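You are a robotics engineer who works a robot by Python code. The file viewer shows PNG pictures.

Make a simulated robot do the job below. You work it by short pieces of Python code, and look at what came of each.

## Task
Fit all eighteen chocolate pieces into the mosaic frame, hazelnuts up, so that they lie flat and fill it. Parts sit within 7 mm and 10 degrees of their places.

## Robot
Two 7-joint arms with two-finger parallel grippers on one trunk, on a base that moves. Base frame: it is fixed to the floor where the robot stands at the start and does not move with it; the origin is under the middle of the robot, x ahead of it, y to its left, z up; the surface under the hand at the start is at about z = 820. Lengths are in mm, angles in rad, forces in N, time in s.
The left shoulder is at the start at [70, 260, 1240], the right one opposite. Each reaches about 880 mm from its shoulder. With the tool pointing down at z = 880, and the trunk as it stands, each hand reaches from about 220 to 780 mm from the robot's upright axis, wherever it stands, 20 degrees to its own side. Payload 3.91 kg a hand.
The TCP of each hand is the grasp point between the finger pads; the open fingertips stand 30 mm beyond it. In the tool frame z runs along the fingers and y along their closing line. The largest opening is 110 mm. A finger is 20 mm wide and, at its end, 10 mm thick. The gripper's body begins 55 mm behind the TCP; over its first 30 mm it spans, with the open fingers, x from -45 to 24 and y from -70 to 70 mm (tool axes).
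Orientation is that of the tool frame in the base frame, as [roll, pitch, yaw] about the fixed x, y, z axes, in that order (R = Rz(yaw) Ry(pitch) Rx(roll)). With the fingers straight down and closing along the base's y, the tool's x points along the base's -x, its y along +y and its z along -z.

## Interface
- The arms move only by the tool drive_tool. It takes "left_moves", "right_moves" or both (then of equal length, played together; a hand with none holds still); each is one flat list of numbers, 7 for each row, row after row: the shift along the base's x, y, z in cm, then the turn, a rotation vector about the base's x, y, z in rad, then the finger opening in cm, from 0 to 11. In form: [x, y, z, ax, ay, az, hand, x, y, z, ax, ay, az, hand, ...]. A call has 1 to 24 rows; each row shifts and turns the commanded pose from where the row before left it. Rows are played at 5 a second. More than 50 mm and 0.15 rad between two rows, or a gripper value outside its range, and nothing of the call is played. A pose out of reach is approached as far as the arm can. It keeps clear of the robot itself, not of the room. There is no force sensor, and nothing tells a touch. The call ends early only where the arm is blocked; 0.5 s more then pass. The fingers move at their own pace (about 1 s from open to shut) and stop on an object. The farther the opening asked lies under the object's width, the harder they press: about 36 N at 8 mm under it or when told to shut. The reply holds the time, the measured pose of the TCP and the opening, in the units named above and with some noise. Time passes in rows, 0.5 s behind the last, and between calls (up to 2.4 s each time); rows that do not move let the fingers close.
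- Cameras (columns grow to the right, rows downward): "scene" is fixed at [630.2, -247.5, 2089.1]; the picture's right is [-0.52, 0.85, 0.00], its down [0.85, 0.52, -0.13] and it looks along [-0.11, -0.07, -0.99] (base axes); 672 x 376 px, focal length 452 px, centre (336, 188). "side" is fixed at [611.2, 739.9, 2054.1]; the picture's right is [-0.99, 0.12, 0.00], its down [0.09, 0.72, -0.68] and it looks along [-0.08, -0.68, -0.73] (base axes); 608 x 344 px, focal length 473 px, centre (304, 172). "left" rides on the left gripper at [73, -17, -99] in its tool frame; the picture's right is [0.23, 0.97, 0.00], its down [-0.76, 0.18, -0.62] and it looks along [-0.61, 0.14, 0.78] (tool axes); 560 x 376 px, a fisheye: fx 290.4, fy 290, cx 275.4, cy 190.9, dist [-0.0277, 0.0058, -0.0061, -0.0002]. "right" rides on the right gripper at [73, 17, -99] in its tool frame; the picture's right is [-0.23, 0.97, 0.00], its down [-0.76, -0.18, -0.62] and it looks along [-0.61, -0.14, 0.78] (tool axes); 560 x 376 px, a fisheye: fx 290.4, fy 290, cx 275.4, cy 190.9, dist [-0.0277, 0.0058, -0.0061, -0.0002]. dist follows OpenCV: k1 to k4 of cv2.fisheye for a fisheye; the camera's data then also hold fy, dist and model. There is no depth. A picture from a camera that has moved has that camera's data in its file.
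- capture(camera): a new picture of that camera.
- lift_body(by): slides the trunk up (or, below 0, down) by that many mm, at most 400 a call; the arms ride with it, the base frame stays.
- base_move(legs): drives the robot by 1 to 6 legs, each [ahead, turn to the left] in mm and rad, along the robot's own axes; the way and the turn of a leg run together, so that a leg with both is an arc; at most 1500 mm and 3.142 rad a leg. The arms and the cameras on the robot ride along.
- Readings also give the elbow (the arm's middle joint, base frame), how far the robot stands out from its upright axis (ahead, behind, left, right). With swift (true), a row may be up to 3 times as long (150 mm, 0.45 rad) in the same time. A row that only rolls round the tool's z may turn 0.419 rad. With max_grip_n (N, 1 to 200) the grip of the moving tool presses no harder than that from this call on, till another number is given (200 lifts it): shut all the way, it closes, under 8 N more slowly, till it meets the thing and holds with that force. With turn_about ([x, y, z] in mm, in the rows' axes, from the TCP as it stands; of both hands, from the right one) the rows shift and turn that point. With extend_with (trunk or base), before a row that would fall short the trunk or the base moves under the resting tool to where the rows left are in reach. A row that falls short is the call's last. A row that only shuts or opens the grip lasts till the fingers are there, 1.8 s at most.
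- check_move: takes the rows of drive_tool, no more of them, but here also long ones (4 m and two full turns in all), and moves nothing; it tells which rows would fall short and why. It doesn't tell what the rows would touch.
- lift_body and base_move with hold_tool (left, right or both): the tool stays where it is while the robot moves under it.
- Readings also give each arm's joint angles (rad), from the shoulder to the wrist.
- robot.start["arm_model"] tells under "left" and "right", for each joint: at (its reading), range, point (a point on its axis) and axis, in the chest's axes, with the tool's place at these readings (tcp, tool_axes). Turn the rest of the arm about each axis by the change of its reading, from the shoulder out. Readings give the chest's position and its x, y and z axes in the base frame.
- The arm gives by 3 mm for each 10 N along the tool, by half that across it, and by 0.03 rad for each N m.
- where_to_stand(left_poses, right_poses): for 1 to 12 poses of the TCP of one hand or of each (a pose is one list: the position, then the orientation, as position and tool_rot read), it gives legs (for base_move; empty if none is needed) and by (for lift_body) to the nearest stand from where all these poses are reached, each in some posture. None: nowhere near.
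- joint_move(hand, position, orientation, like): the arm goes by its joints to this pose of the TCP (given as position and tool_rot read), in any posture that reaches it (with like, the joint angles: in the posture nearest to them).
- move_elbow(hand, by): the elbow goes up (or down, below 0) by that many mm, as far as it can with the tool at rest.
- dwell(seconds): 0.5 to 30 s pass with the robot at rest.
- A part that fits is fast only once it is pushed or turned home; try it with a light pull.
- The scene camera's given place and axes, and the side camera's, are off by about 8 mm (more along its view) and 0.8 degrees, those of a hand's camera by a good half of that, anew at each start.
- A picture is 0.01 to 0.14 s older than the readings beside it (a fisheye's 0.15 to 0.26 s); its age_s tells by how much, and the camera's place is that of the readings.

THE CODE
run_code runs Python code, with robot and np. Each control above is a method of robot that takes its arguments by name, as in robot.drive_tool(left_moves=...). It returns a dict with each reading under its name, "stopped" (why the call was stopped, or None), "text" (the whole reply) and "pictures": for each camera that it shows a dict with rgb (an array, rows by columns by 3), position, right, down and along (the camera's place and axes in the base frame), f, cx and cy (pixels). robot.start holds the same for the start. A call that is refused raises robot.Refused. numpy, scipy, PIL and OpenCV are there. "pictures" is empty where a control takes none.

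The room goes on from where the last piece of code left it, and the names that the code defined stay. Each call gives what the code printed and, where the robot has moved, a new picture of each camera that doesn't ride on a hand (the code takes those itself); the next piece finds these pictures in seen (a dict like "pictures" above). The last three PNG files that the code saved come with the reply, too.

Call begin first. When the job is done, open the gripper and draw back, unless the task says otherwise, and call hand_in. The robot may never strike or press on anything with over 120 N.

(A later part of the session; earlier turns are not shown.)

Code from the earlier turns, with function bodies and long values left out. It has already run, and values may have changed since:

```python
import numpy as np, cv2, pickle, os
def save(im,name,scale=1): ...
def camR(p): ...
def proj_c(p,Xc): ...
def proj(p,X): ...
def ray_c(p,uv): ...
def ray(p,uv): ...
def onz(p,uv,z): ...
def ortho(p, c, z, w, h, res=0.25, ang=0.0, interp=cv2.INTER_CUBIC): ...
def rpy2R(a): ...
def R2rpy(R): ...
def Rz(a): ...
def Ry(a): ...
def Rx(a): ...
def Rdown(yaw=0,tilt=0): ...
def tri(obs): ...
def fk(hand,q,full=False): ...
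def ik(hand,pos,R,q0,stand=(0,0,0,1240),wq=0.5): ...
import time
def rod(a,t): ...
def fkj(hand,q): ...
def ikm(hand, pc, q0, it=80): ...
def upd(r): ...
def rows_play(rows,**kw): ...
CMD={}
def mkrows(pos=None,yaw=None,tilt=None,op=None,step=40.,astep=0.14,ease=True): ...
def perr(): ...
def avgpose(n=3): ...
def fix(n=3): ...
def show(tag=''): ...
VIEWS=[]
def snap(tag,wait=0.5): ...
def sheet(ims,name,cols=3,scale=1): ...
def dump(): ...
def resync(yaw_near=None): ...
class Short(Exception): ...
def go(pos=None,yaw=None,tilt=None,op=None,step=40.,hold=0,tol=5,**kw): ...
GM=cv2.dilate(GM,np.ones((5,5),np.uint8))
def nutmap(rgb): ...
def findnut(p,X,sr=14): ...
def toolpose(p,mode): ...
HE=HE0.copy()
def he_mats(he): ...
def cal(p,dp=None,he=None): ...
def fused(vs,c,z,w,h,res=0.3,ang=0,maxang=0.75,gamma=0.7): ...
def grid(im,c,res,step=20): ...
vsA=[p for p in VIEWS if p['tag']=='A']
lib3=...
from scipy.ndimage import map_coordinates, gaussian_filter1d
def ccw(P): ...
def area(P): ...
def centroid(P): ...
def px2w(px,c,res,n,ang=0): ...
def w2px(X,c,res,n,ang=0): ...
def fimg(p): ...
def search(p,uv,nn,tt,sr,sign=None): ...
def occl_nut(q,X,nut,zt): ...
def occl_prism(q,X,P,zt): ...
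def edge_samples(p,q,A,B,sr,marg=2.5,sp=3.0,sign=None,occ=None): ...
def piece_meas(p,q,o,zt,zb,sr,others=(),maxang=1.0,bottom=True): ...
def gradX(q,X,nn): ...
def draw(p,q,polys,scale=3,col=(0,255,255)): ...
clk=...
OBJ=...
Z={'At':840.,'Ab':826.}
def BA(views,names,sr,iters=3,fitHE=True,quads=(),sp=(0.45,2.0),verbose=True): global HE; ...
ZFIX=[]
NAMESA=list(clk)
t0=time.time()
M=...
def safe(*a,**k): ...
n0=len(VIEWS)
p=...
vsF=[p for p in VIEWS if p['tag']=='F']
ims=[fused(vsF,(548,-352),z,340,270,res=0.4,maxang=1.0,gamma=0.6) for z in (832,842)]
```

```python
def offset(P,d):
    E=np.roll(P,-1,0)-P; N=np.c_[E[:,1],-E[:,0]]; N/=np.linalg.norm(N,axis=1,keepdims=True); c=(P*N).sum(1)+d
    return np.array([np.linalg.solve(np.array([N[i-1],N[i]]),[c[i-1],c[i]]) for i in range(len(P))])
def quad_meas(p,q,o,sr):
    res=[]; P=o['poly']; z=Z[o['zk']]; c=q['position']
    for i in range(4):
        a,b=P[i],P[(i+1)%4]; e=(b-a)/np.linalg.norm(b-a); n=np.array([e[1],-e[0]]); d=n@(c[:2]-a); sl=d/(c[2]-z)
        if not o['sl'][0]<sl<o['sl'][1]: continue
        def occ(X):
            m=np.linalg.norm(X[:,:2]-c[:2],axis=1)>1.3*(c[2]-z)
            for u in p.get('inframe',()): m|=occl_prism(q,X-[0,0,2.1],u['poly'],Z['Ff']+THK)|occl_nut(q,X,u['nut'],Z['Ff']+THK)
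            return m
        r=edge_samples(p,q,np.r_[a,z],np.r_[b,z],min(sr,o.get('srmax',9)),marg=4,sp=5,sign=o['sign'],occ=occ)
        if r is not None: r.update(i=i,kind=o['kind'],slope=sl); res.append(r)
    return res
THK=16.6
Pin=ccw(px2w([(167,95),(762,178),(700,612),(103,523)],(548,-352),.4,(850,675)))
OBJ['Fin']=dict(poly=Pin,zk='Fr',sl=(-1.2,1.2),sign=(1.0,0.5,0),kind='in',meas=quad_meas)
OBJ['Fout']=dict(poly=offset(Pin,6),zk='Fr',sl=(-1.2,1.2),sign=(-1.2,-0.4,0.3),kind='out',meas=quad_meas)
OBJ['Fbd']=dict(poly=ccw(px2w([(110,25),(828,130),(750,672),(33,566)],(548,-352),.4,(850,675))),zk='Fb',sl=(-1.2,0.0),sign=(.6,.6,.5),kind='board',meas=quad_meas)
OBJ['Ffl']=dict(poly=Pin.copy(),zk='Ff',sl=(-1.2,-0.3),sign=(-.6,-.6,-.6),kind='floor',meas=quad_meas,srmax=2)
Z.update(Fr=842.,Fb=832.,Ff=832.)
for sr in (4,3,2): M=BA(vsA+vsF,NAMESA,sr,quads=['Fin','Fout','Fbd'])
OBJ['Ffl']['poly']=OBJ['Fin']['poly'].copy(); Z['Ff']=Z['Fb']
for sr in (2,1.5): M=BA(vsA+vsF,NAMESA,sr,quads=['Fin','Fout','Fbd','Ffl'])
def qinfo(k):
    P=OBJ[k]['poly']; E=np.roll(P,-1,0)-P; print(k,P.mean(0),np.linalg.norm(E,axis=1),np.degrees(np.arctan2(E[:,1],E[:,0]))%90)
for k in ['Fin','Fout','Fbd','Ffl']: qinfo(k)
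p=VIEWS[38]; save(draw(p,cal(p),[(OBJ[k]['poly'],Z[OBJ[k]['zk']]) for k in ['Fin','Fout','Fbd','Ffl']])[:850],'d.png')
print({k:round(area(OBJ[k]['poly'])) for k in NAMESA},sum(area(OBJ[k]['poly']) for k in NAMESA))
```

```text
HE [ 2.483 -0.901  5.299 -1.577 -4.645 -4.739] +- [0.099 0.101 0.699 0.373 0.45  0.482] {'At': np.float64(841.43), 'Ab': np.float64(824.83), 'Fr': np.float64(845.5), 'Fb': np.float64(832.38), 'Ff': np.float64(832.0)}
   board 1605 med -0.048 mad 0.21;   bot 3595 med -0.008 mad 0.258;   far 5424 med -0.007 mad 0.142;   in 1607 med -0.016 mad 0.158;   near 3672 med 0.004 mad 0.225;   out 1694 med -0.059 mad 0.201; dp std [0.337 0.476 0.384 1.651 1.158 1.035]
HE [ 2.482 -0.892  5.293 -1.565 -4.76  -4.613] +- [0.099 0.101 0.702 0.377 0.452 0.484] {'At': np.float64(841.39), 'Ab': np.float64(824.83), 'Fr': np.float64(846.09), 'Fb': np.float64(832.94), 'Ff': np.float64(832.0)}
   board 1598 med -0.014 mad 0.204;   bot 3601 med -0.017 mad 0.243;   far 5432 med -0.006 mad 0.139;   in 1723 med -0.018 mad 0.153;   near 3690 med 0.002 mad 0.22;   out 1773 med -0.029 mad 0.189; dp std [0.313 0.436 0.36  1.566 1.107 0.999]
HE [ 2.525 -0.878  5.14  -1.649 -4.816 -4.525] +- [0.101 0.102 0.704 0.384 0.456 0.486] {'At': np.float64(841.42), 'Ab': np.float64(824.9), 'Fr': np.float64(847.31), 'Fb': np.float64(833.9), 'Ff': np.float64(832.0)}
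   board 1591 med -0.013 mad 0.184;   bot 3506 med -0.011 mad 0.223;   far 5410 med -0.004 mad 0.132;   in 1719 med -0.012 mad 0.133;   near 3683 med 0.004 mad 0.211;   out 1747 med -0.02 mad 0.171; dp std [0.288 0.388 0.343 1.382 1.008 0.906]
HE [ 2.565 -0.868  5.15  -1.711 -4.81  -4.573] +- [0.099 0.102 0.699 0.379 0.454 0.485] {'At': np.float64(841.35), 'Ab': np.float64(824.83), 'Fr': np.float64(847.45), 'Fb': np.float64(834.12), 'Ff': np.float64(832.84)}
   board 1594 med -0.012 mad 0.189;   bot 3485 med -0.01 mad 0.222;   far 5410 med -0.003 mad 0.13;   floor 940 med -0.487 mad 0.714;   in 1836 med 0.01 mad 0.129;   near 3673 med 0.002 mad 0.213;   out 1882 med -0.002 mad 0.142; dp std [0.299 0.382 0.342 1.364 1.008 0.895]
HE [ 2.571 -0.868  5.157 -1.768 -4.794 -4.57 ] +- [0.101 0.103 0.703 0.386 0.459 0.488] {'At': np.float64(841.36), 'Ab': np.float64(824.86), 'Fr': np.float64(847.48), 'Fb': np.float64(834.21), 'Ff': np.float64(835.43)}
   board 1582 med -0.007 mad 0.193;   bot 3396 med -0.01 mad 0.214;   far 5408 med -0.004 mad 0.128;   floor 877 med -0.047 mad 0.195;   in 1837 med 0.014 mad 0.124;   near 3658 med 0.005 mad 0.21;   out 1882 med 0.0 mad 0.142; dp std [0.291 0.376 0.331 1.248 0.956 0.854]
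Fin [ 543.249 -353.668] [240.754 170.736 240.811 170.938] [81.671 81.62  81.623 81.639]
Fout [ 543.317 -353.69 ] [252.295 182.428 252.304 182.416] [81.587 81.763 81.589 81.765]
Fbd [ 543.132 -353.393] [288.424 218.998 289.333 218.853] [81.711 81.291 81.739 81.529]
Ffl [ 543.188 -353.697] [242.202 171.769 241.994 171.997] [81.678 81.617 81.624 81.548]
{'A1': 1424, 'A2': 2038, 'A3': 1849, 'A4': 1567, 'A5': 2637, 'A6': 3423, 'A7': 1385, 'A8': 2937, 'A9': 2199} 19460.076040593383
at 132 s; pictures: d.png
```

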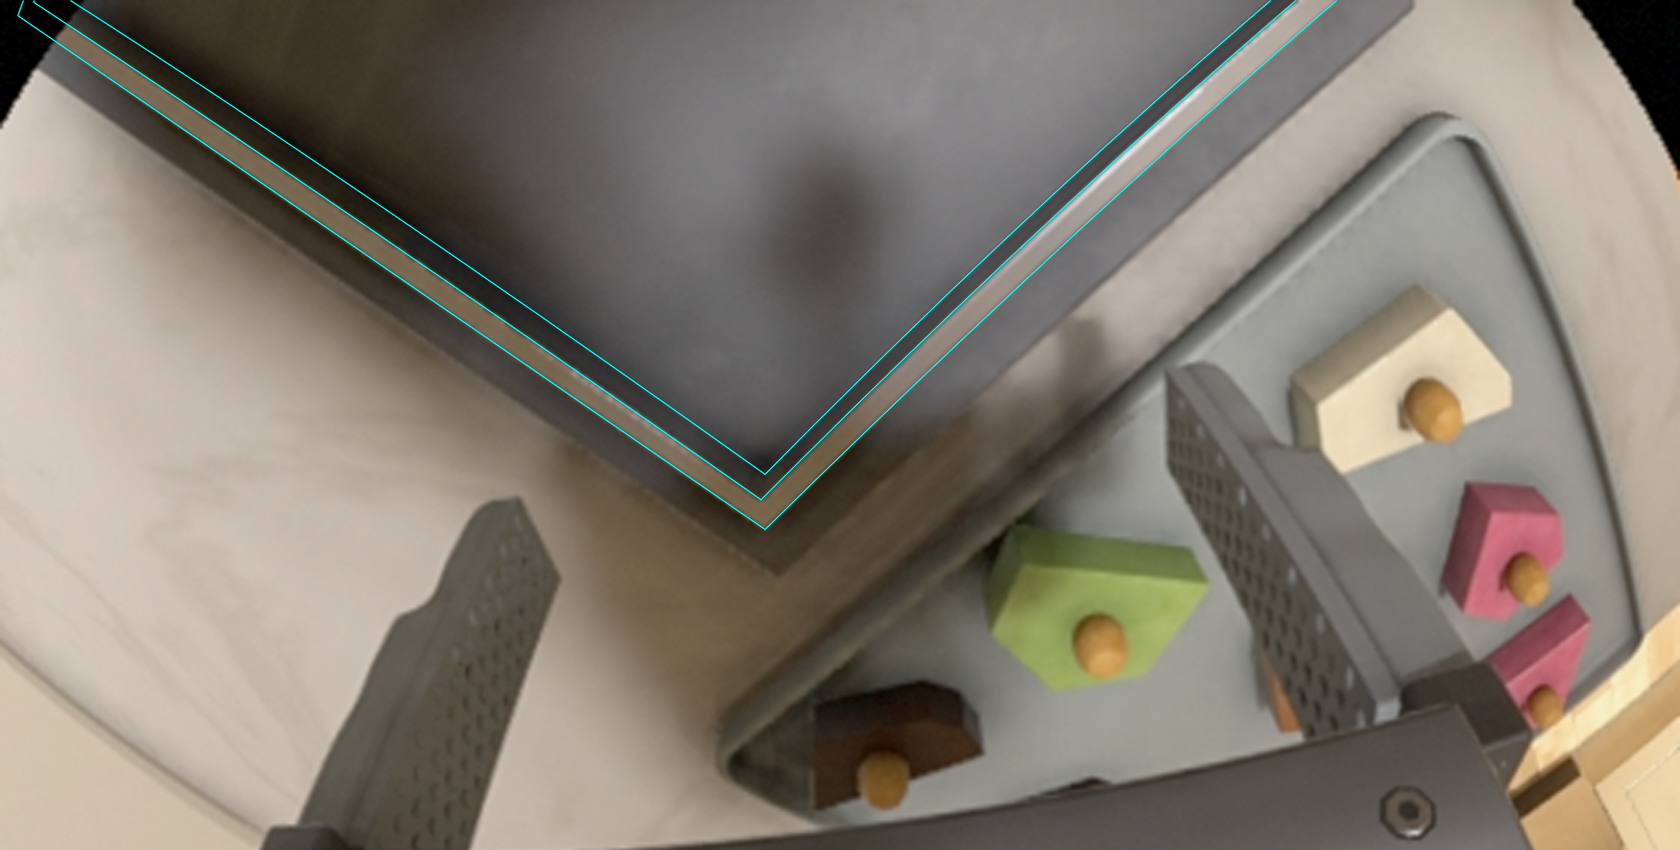

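```python
dump()
FC=OBJ['Fin']['poly'].mean(0); fa=np.radians(81.64); eL=np.array([np.cos(fa),np.sin(fa)]); eS=np.array([eL[1],-eL[0]])
Fp=[FC+a*eL+b*eS for a in(-105,105) for b in (-70,70)]
Bp=[(498,-820),(682,-808),(668,-635),(483,-648)]
Ap=[OBJ[k]['nut'] for k in ('A1','A3','A7','A9')]
def evalst(st,pts,zs=(880,950)):
    out=[]
    for t in pts:
        m=9
        for z in zs:
            pc=Rz(st[2]).T@(np.array([t[0],t[1],z])-[st[0],st[1],st[3]])
            q,e,mg,el=ikm('right',pc,np.array([1.9,0.8,-2.1,1.6,-1.1,0.3,0]),50); m=min(m,mg if e<2 else -e/100)
        out.append(m)
    return np.array(out)
U=np.array([0.984,-0.176]);V=np.array([0.176,0.984])
for v in (-310,-270):
  for u in (65,):
    for h in (0.15,0.3,0.45,0.6):
      for H in (1240,1200):
        b=u*U+v*V; print('B',b.round(0),h,H,evalst((b[0],b[1],h,H),Fp+Bp).round(2))
for v in (36,-20):
    for h in (0.1,0.3,0.5):
        b=65*U+v*V; print('A',b.round(0),h,evalst((b[0],b[1],h,1240),Fp+Ap).round(2))
```

```text
B [   9. -316.] 0.15 1240 [0.33 0.38 0.32 0.25 0.14 0.24 0.31 0.26]
B [   9. -316.] 0.15 1200 [0.3  0.36 0.32 0.27 0.06 0.19 0.28 0.23]
B [   9. -316.] 0.3 1240 [ 0.19  0.34  0.42  0.38 -0.08  0.21  0.27  0.15]
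B [   9. -316.] 0.3 1200 [ 0.15  0.32  0.43  0.37 -0.68  0.15  0.23  0.09]
B [   9. -316.] 0.45 1240 [ 0.05  0.29  0.42  0.38  0.38  0.13  0.19 -0.13]
B [   9. -316.] 0.45 1200 [ 0.    0.26  0.42  0.37  0.36  0.04  0.13 -0.71]
B [   9. -316.] 0.6 1240 [-0.29  0.2   0.38  0.35  0.46 -0.07  0.04  0.15]
B [   9. -316.] 0.6 1200 [-0.45  0.15  0.35  0.33  0.39 -0.79 -0.3   0.11]
B [  16. -277.] 0.15 1240 [0.27 0.36 0.41 0.38 0.11 0.22 0.3  0.22]
B [  16. -277.] 0.15 1200 [0.23 0.35 0.42 0.37 0.02 0.18 0.26 0.18]
B [  16. -277.] 0.3 1240 [0.12 0.32 0.42 0.39 0.03 0.2  0.25 0.07]
B [  16. -277.] 0.3 1200 [ 0.09  0.3   0.43  0.38 -0.04  0.13  0.2  -0.04]
B [  16. -277.] 0.45 1240 [-0.03  0.25  0.41  0.37  0.42  0.12  0.16  0.1 ]
B [  16. -277.] 0.45 1200 [-0.19  0.22  0.39  0.36  0.41  0.03  0.09  0.14]
B [  16. -277.] 0.6 1240 [-0.43  0.14  0.27  0.34  0.44 -0.06 -0.06  0.21]
B [  16. -277.] 0.6 1200 [-0.56  0.07  0.23  0.31  0.37 -0.78 -0.73  0.17]
A [70. 24.] 0.1 [ 0.06  0.22  0.2   0.33  0.35  0.4  -0.02  0.39]
A [70. 24.] 0.3 [0.28 0.03 0.02 0.25 0.33 0.2  0.35 0.42]
A [70. 24.] 0.5 [ 0.27  0.36 -0.35  0.08  0.25  0.02  0.34  0.38]
A [ 60. -31.] 0.1 [ 0.15  0.25  0.24  0.36  0.36  0.42 -0.71  0.25]
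A [ 60. -31.] 0.3 [0.04 0.09 0.06 0.3  0.34 0.3  0.31 0.42]
A [ 60. -31.] 0.5 [ 0.14  0.24 -0.36  0.17  0.29  0.11  0.34  0.41]
at 132 s; pictures: none, as the robot has not moved
```

```python
go([620,-200,1020],2.4,0); show()
r=upd(robot.base_move(legs=[[0,1.094],[-360,0],[0,-1.224]])); print(r['text'])
resync(2.27); print(CMD)
```

```text
p [ 619.5 -196.9 1020. ] err [ 0.5 -3.1  0. ] [2.2 4.8 6.4] q [ 2.03  0.98 -2.12  2.03 -1.32  0.15  0.48] open 109.9 el [513.9, -400.4, 1339.9] t 133.5
clock: 141.8
left_position: [494.9, 181.0, 1098.8]
left_tool_rot: [3.141, -0.003, -2.955]
left_opening: 110.1
left_joint angles: [2.122, 0.686, -2.199, 1.524, -1.335, 0.429, 2.327]
left_elbow: [260.8, 231.5, 1393.5]
right_position: [529.5, -610.5, 1020.1]
right_tool_rot: [3.14, -0.002, -0.862]
right_opening: 109.9
right_joint angles: [2.025, 0.976, -2.112, 2.035, -1.319, 0.15, 0.487]
right_elbow: [399.2, -798.1, 1339.8]
trunk travel left (down, up): [-760.0, 180.0]
robot x, y, heading: [12.0, -305.9, 0.189]
stands out: [618.0, 284.0, 565.0, 637.0]
chest position: [12.3, -304.8, 1250.3]
chest axes: [[0.9828, 0.1849, -0.0001], [-0.1849, 0.9828, -0.0007], [0.0, 0.0007, 1.0]]
{'p': array([ 529.5, -610.5, 1020.1]), 'yaw': np.float64(2.279589468282044), 'tilt': np.float64(0.002000002536541374), 'op': 110}
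at 142 s; pictures: scene, side
```

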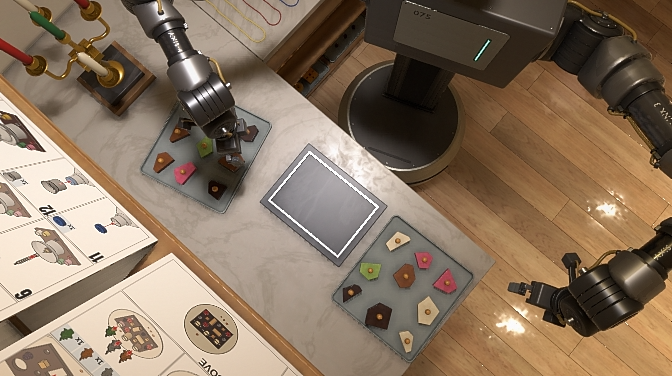

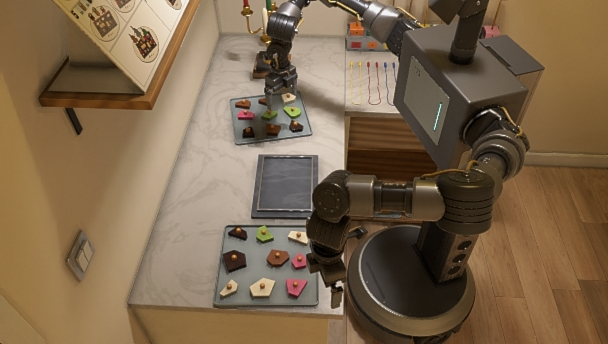

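```python
CMD['tilt']=0.002
go([580,-620,1020],2.3,0); fix(1)
n0=len(VIEWS)
for pos,yaw,tilt in [([580,-640,1000],3.3,0),([580,-660,1000],4.6,0),([580,-660,1000],4.9,-0.7),([500,-660,1000],5.0,-0.7),([650,-640,1000],4.5,-0.7),([585,-700,990],4.9,0.0)]:
    safe(pos,yaw,tilt); p=snap('B' if tilt==0 else 'C'); p['cmd']=None; show(p['id'])
sheet([v['rgb'] for v in VIEWS[n0:]],'s.png')
```

```text
47 p [ 578.1 -638.3  999.9] err [ 1.9 -1.7  0.1] [ 3.7 -0.4  0.4] q [ 2.06  0.92 -2.29  1.8  -1.2   0.21 -0.73] open 109.9 el [408.0, -788.9, 1341.7] t 146.0
48 p [ 579.1 -658.6 1001.1] err [ 0.9 -1.4 -1.1] [ 0.9 -0.7 -3.6] q [ 2.06  0.96 -2.27  1.77 -1.24  0.21 -2.1 ] open 109.9 el [398.7, -794.0, 1333.2] t 149.4
49 p [ 579.8 -660.3  999.6] err [0.2 0.3 0.4] [-0.2 -4.4  3. ] q [ 2.01  0.47 -2.54  1.88 -1.41 -0.05 -1.91] open 109.9 el [474.5, -639.2, 1366.8] t 152.0
50 p [ 501.2 -659.5 1000.3] err [-1.2 -0.5 -0.3] [ 3.9 -2.5  2.4] q [ 2.05  0.49 -2.56  2.27 -1.44 -0.16 -1.63] open 109.9 el [471.9, -647.4, 1378.7] t 153.7
NOTE None ['right hand out of reach, approached as far as the arm can: row 6 (row 6: joint 3, 5 at its end (1 is at the shoulder); short by 14.0 mm and 0.052 rad)']
51 p [ 635.1 -641.6  997.3] err [-0.5 -0.2  0.2] [ 0.7  4.3 -1.3] q [ 1.9   0.33 -2.55  1.35 -1.47  0.26 -1.99] open 109.9 el [494.0, -585.9, 1332.8] t 155.7
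52 p [ 585.9 -700.   991.9] err [-0.9  0.  -1.9] [2.7 2.1 3.4] q [ 2.07  1.   -2.34  1.69 -1.21  0.22 -2.52] open 109.9 el [387.7, -809.7, 1331.9] t 158.3
at 158 s; pictures: scene, side, s.png
```

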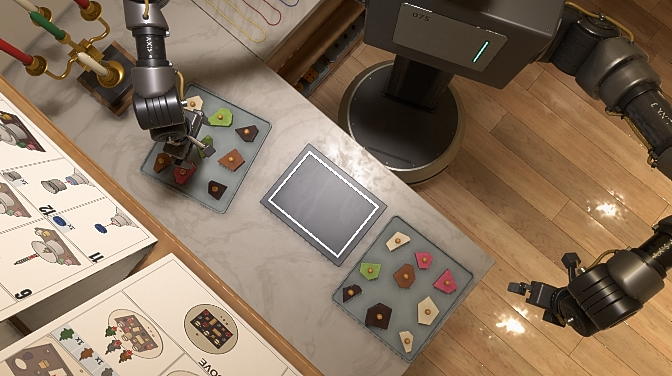

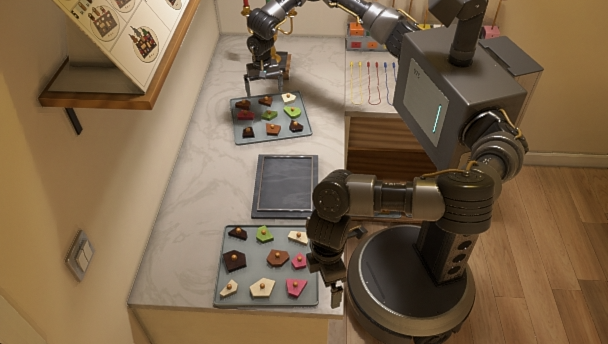

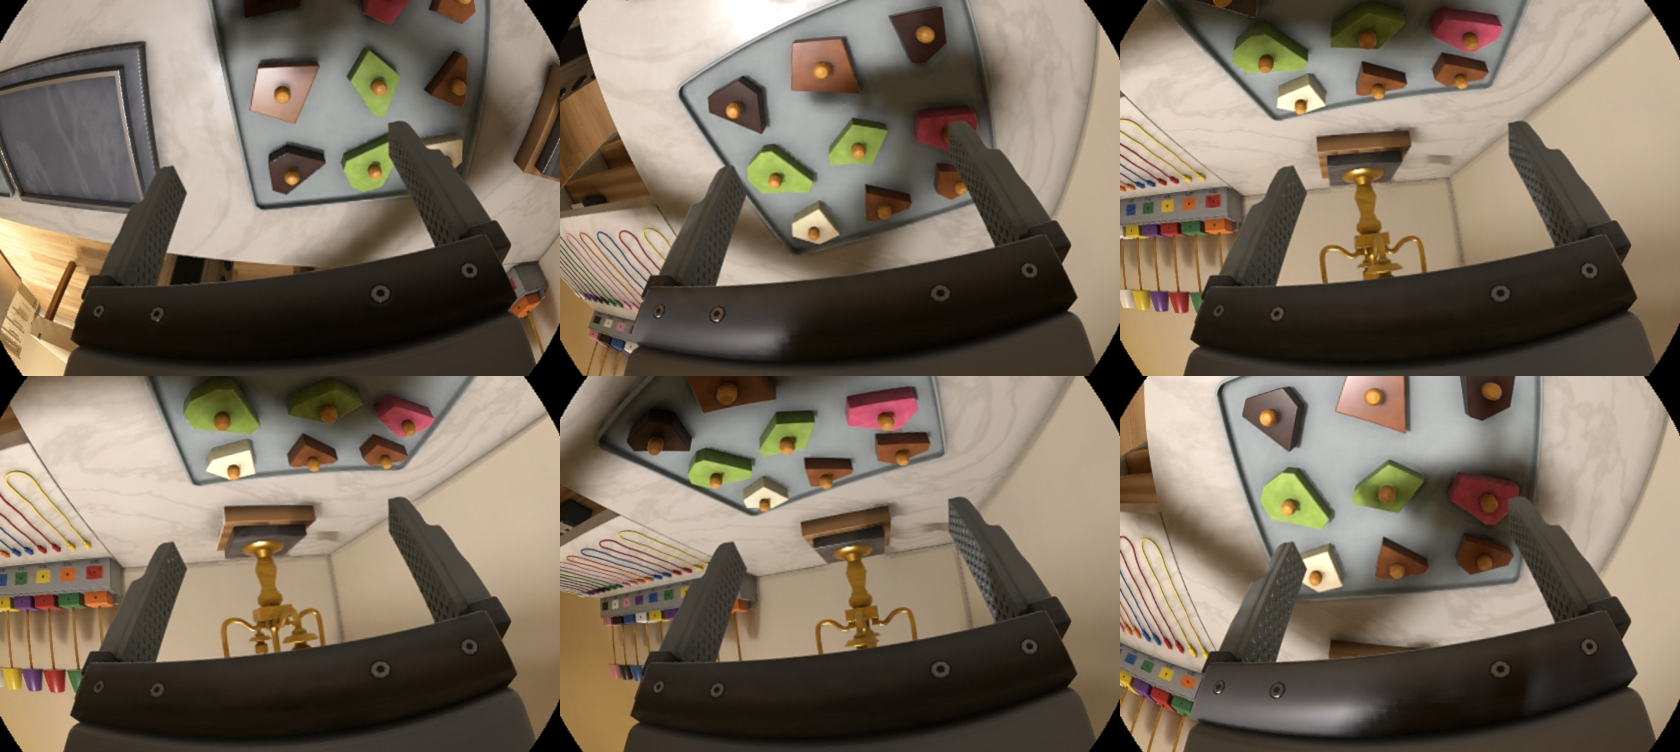

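```python
c49,c50,c51=[cal(VIEWS[i]) for i in (49,50,51)]
print('stem foot',tri([(c49,(243,178)),(c50,(262,173)),(c51,(292,176))]))
print('hub',tri([(c49,(252,243)),(c50,(272,238)),(c51,(302,236))]))
print('left elbow',tri([(c49,(203,252)),(c50,(225,248)),(c51,(258,251))]))
print('right elbow',tri([(c49,(298,243)),(c50,(318,240)),(c51,(349,238))]))
ims=[VIEWS[i]['rgb'][120:300,170:400] for i in (49,50,51)]
sheet(ims,'s.png',3,2.5)
vsB=[p for p in VIEWS if p['tag']=='B']
imB=fused(vsB,(580,-720),841.4,300,300,res=0.25,maxang=1.1); save(imB,'fb.png')
```

```text
stem foot [  534.678 -1067.186   874.921]
hub [  536.616 -1062.559   997.268]
left elbow [  450.989 -1042.734  1007.583]
right elbow [  621.746 -1073.157  1012.426]
at 158 s; pictures: s.png, fb.png
```

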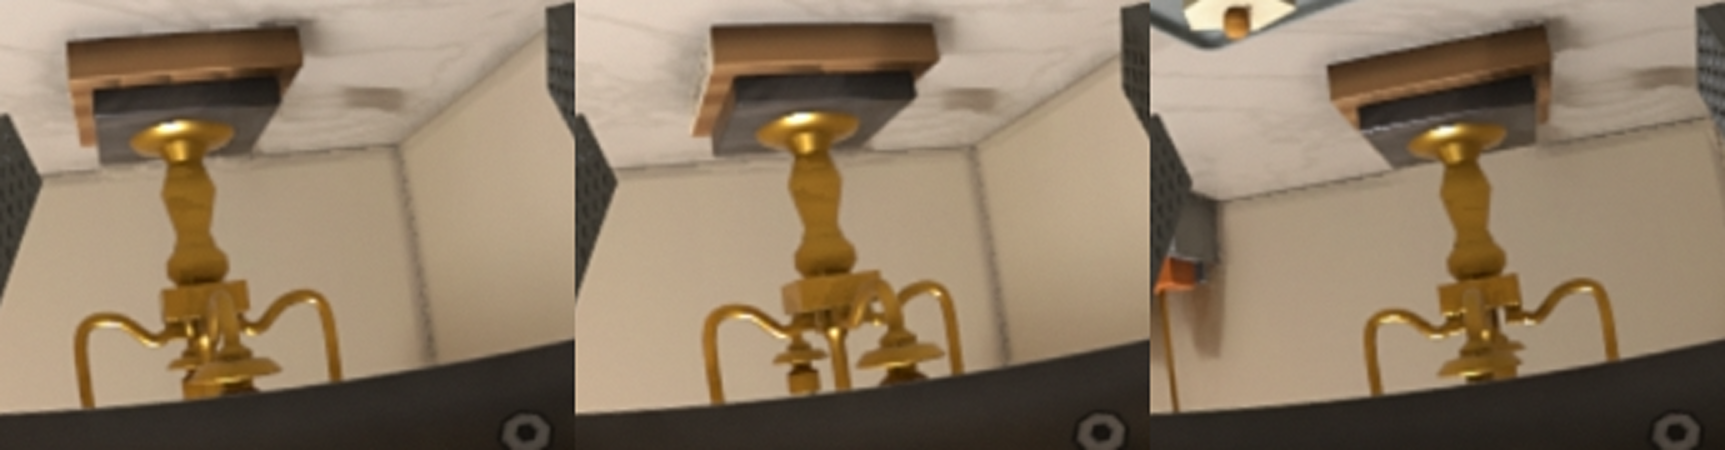

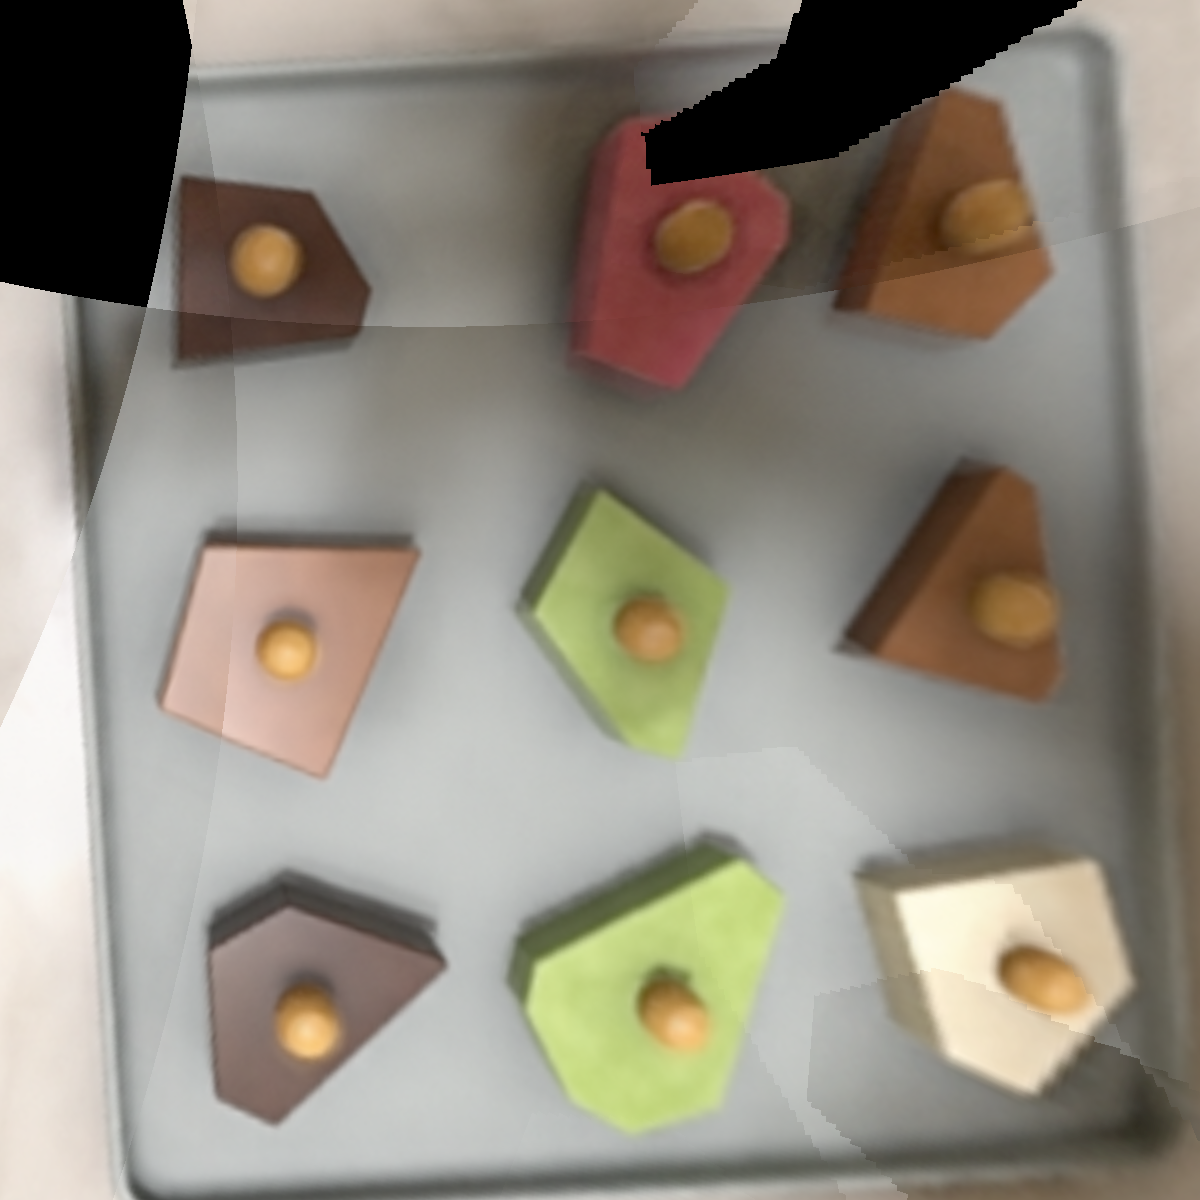

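```python
Bpos=[(490,-735),(490,-640),(567,-640),(665,-635),(670,-740),(575,-728),(575,-795),(665,-800),(500,-800)]
n0=len(VIEWS)
def sview(pos,yaw,tilt,tag):
    ok=safe(pos,yaw,tilt); p=snap(tag); p['cmd']=None
    if not ok: show('short')
    return p
go([560,-700,960],4.6,0); fix(1)
for x,y in Bpos: sview([x,y,930],4.6,0,'B')
show()
go([520,-760,930],3.2)
for x,y in Bpos[::-1]: sview([x-10,max(y,-790),930],3.2,0,'B')
show()
go([520,-660,930],3.2); go([520,-660,930],1.2)
for x,y in [(490,-650),(570,-650),(660,-650),(660,-730),(580,-730),(495,-730)]: sview([x,y,930],1.2,0,'B')
show()
sview([590,-720,980],0.6,0,'B'); sview([590,-700,980],1.8,0.2,'B'); show()
vsB=[p for p in VIEWS if p['tag']=='B']; dump()
imB=fused(vsB,(580,-720),841.4,300,300,res=0.25); save(imB,'fb.png')
```

```text
p [ 499.3 -800.6  931.2] err [ 0.7  0.6 -1.2] [-2.4  5.9  0.4] q [ 1.96  1.39 -2.21  1.78 -1.3   0.02 -2.48] open 109.9 el [289.6, -892.6, 1258.4] t 178.4
 p [ 478.7 -736.4  931.2] err [ 1.3  1.4 -1.2] [-0.6  1.   4.4] q [ 1.8   1.35 -2.01  2.   -1.35 -0.04 -0.81] open 109.9 el [304.6, -885.3, 1248.9] t 197.8
 p [ 495.6 -729.3  930. ] err [-0.6 -0.7  0. ] [-0.7  0.9  3.4] q [ 1.71  1.31 -1.93  1.94 -1.35 -0.04  1.18] open 109.9 el [320.9, -875.0, 1250.7] t 213.0
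 p [ 588.7 -701.2  979.8] err [1.3 1.2 0.2] [0.8 0.8 5.3] q [ 1.97  0.94 -2.25  1.72 -1.32  0.02  0.68] open 109.9 el [410.7, -792.5, 1320.4] t 218.5
at 218 s; pictures: scene, side, fb.png
```

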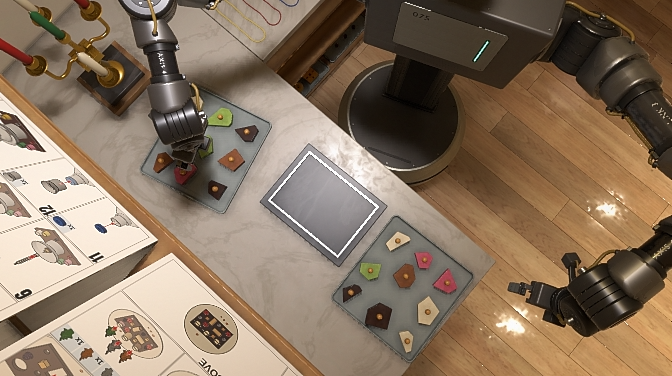

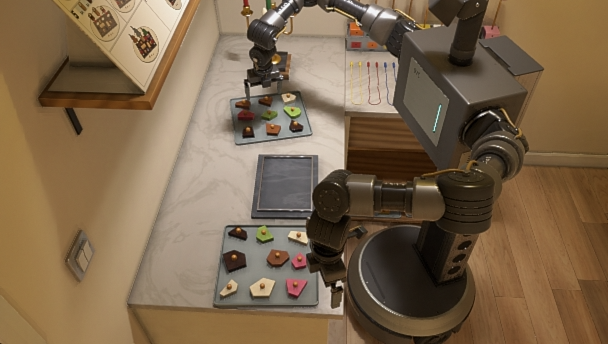

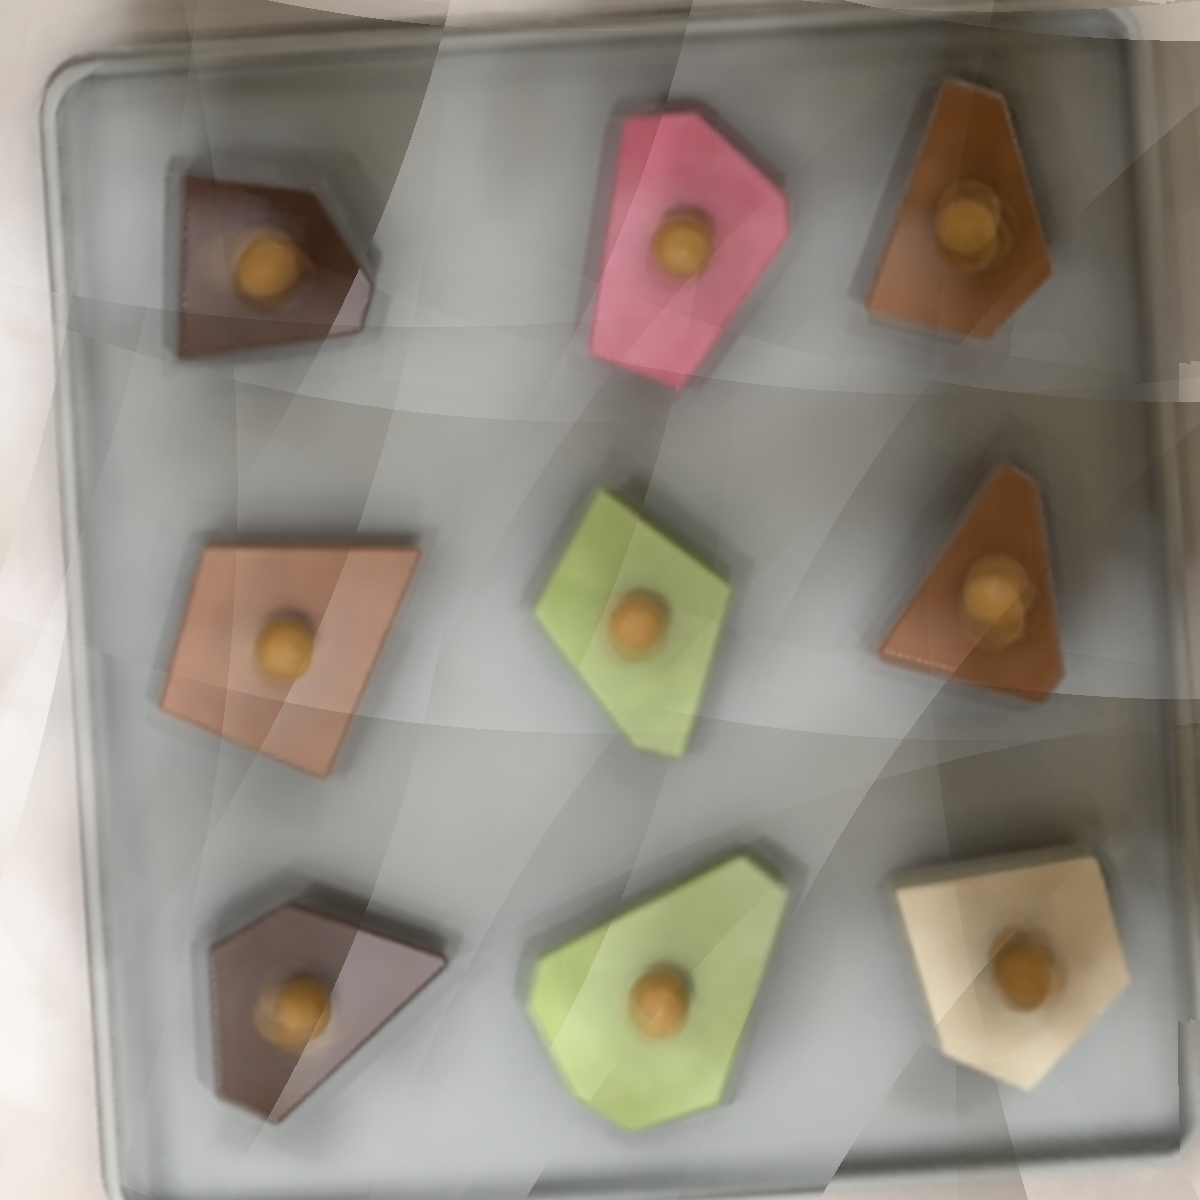

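```python
n0=len(VIEWS)
go([570,-500,960],1.6,0)
for pos,yaw in [([560,-430,930],1.6),([600,-420,920],0.6),([600,-280,920],0.8),([540,-270,930],1.8),([500,-270,930],2.8),([490,-420,930],3.2),([540,-420,930],4.4),([560,-300,930],4.6),([560,-300,990],4.6),([560,-350,1000],3.3)]:
    sview(pos,yaw,0,'F2'); show()
clkB={'B1':([(187,176),(314,192),(372,287),(360,330),(180,359)],(267,268),'dark'),
'B2':([(624,116),(696,112),(787,196),(789,232),(680,388),(590,353)],(682,245),'pink'),
'B3':([(945,80),(1002,97),(1051,271),(988,339),(868,311)],(968,226),'milk'),
'B4':([(205,546),(420,548),(326,777),(161,706)],(285,648),'milk'),
'B5':([(602,488),(731,585),(682,757),(636,746),(535,610)],(638,622),'green'),
'B6':([(1008,464),(1035,481),(1063,678),(1042,701),(880,655)],(997,595),'milk'),
'B7':([(292,903),(440,953),(446,966),(276,1122),(218,1096),(210,948)],(300,1010),'dark'),
'B8':([(744,855),(789,891),(720,1103),(630,1131),(577,1098),(528,1005),(536,963)],(660,1000),'green'),
'B9':([(896,890),(1094,856),(1130,980),(1028,1090),(943,1050)],(1024,970),'white')}
for k,v in clkB.items(): OBJ[k]=dict(poly=ccw(px2w(v[0],(580,-720),.25,(1200,1200))),nut=px2w(v[1],(580,-720),.25,(1200,1200)),col=v[2],grp='B')
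NAMESB=list(clkB); Z.update(Bt=Z['At'],Bb=Z['Ab']); NAMES=NAMESA+NAMESB
ALLV=[p for p in VIEWS if p['tag']!='C']
FQ=['Fin','Fout','Fbd','Ffl']
for sr in (3,2,1.5): M=BA(ALLV,NAMES,sr,quads=FQ)
for k in FQ: qinfo(k)
for tag in ('A','F','B','F2'): print(tag,np.mean([p['dp'] for p in ALLV if p['tag']==tag],0))
print(sum(area(OBJ[k]['poly']) for k in NAMES),area(OBJ['Fin']['poly']),sum(np.linalg.norm(np.roll(OBJ[k]['poly'],-1,0)-OBJ[k]['poly'],axis=1).sum() for k in NAMES))
def piecepic(k,vs,z):
    c=centroid(OBJ[k]['poly']); im=fused([p for p in vs if p['id'] not in OBJ[k].get('skip',())],c,z,90,90,res=0.2,maxang=0.7).copy()
    for v in w2px(OBJ[k]['poly'],c,.2,(450,450)): cv2.circle(im,tuple(np.round(v*16).astype(int)),24,(0,255,255),-1,cv2.LINE_AA,4)
    cv2.drawMarker(im,(225,225),(255,0,0),markerSize=10); cv2.putText(im,k,(5,25),0,0.8,(255,255,0),2); return im
sheet([piecepic(k,vsA,Z['At']) for k in NAMESA],'pa.png'); sheet([piecepic(k,vsB,Z['Bt']) for k in NAMESB],'pb.png'); dump()
```

```text
p [ 560.7 -432.4  929.3] err [-0.7  2.4  0.7] [1.  0.6 4.4] q [ 1.74  0.5  -2.04  1.8  -1.17  0.06  1.44] open 109.9 el [495.1, -640.2, 1284.5] t 222.3
 p [ 599.4 -421.9  919.6] err [0.6 1.9 0.4] [-2.4  0.8  0.4] q [ 1.65  0.47 -1.93  1.58 -1.25  0.06  2.27] open 109.9 el [500.0, -626.1, 1258.4] t 225.3
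 p [ 601.4 -281.3  920. ] err [-1.4  1.3  0. ] [-0.4 -3.3  6.4] q [ 1.66  0.09 -1.99  1.29 -1.2   0.2   2.18] open 109.9 el [503.7, -485.5, 1260.9] t 227.5
 p [ 540.  -271.7  930.9] err [ 0.   1.7 -0.9] [1.8 1.  7.4] q [ 1.75  0.08 -2.09  1.58 -1.07  0.18  1.46] open 109.9 el [499.2, -481.8, 1301.5] t 230.3
 p [ 499.3 -270.9  930.5] err [ 0.7  0.9 -0.5] [1.1 4.9 9.4] q [ 1.85  0.03 -2.2   1.76 -0.92  0.16  0.66] open 109.9 el [493.3, -467.4, 1330.1] t 233.2
 p [ 489.4 -422.   930.7] err [ 0.6  2.  -0.7] [-0.6 -0.   5.4] q [ 1.83  0.45 -2.18  2.07 -1.03 -0.02  0.11] open 109.9 el [492.8, -626.8, 1317.9] t 235.4
 p [ 539.1 -421.   930.7] err [ 0.9  1.  -0.7] [ 0.5 -1.8  5.4] q [ 1.83  0.43 -2.21  1.88 -1.    0.08 -1.24] open 109.9 el [496.0, -616.9, 1319.8] t 238.5
 p [ 559.4 -298.9  929.9] err [ 0.6 -1.1  0.1] [ 1.8 -1.8  6.4] q [ 1.78  0.13 -2.15  1.58 -1.02  0.21 -1.39] open 109.9 el [499.2, -500.3, 1306.7] t 240.5
 p [ 561.4 -300.1  989.9] err [-1.4  0.1  0.1] [ 1.8 -1.8  6.4] q [ 1.89  0.15 -2.09  1.62 -1.08  0.29 -1.38] open 109.9 el [492.1, -507.8, 1350.6] t 242.0
 p [ 560.  -351.   999.9] err [0.  1.  0.1] [-2.2  3.7  3.4] q [ 1.86  0.32 -1.98  1.73 -1.21  0.22 -0.14] open 109.9 el [497.8, -569.9, 1338.5] t 245.4
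HE [ 2.418 -0.871  5.39  -1.591 -4.729 -4.284] +- [0.068 0.069 0.66  0.27  0.29  0.287] {'At': np.float64(841.2), 'Ab': np.float64(824.65), 'Fr': np.float64(847.35), 'Fb': np.float64(834.01), 'Ff': np.float64(835.89), 'Bt': np.float64(841.4), 'Bb': np.float64(824.89)}
   board 2541 med -0.029 mad 0.184;   bot 7343 med -0.02 mad 0.211;   far 11026 med -0.006 mad 0.161;   floor 1583 med -0.004 mad 0.12;   in 3071 med 0.014 mad 0.144;   near 7538 med -0.009 mad 0.221;   out 3104 med 0.004 mad 0.152; dp std [0.365 0.424 0.424 1.446 1.288 0.949]
HE [ 2.405 -0.821  5.412 -1.638 -4.917 -4.316] +- [0.069 0.07  0.664 0.275 0.294 0.29 ] {'At': np.float64(841.21), 'Ab': np.float64(824.7), 'Fr': np.float64(847.35), 'Fb': np.float64(834.05), 'Ff': np.float64(835.87), 'Bt': np.float64(841.37), 'Bb': np.float64(824.96)}
   board 2527 med -0.019 mad 0.181;   bot 7217 med -0.008 mad 0.185;   far 11075 med -0.003 mad 0.15;   floor 1560 med 0.008 mad 0.113;   in 3063 med 0.019 mad 0.139;   near 7584 med 0.006 mad 0.206;   out 3090 med -0.004 mad 0.143; dp std [0.367 0.433 0.408 1.255 1.147 0.937]
HE [ 2.406 -0.798  5.453 -1.671 -5.003 -4.335] +- [0.07  0.071 0.668 0.281 0.298 0.293] {'At': np.float64(841.18), 'Ab': np.float64(824.71), 'Fr': np.float64(847.33), 'Fb': np.float64(834.09), 'Ff': np.float64(835.85), 'Bt': np.float64(841.32), 'Bb': np.float64(824.94)}
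   board 2505 med -0.007 mad 0.177;   bot 7053 med -0.009 mad 0.18;   far 11082 med -0.003 mad 0.145;   floor 1445 med 0.003 mad 0.099;   in 3063 med 0.017 mad 0.135;   near 7533 med 0.011 mad 0.202;   out 3089 med -0.0 mad 0.14; dp std [0.356 0.424 0.393 1.14  1.053 0.907]
Fin [ 543.186 -353.549] [240.693 170.812 240.781 170.85 ] [81.634 81.588 81.625 81.617]
Fout [ 543.314 -353.533] [251.904 182.277 252.275 182.233] [81.577 81.659 81.587 81.776]
Fbd [ 542.994 -353.444] [289.117 218.827 288.902 218.704] [81.64  81.545 81.664 81.489]
Ffl [ 543.168 -353.538] [241.521 171.34  241.454 171.143] [81.633 81.596 81.68  81.573]
A [ 0.027 -0.062 -0.059 -0.837 -0.139 -0.06 ]
F [-0.039  0.13   0.129  0.299  0.057  0.074]
B [-0.    -0.026 -0.031  0.27  -0.118 -0.117]
F2 [-0.021  0.06   0.066  0.202  0.113  0.314]
38226.06480890975 41125.39770210717 3298.119701326891
at 245 s; pictures: scene, side, pa.png, pb.png
```

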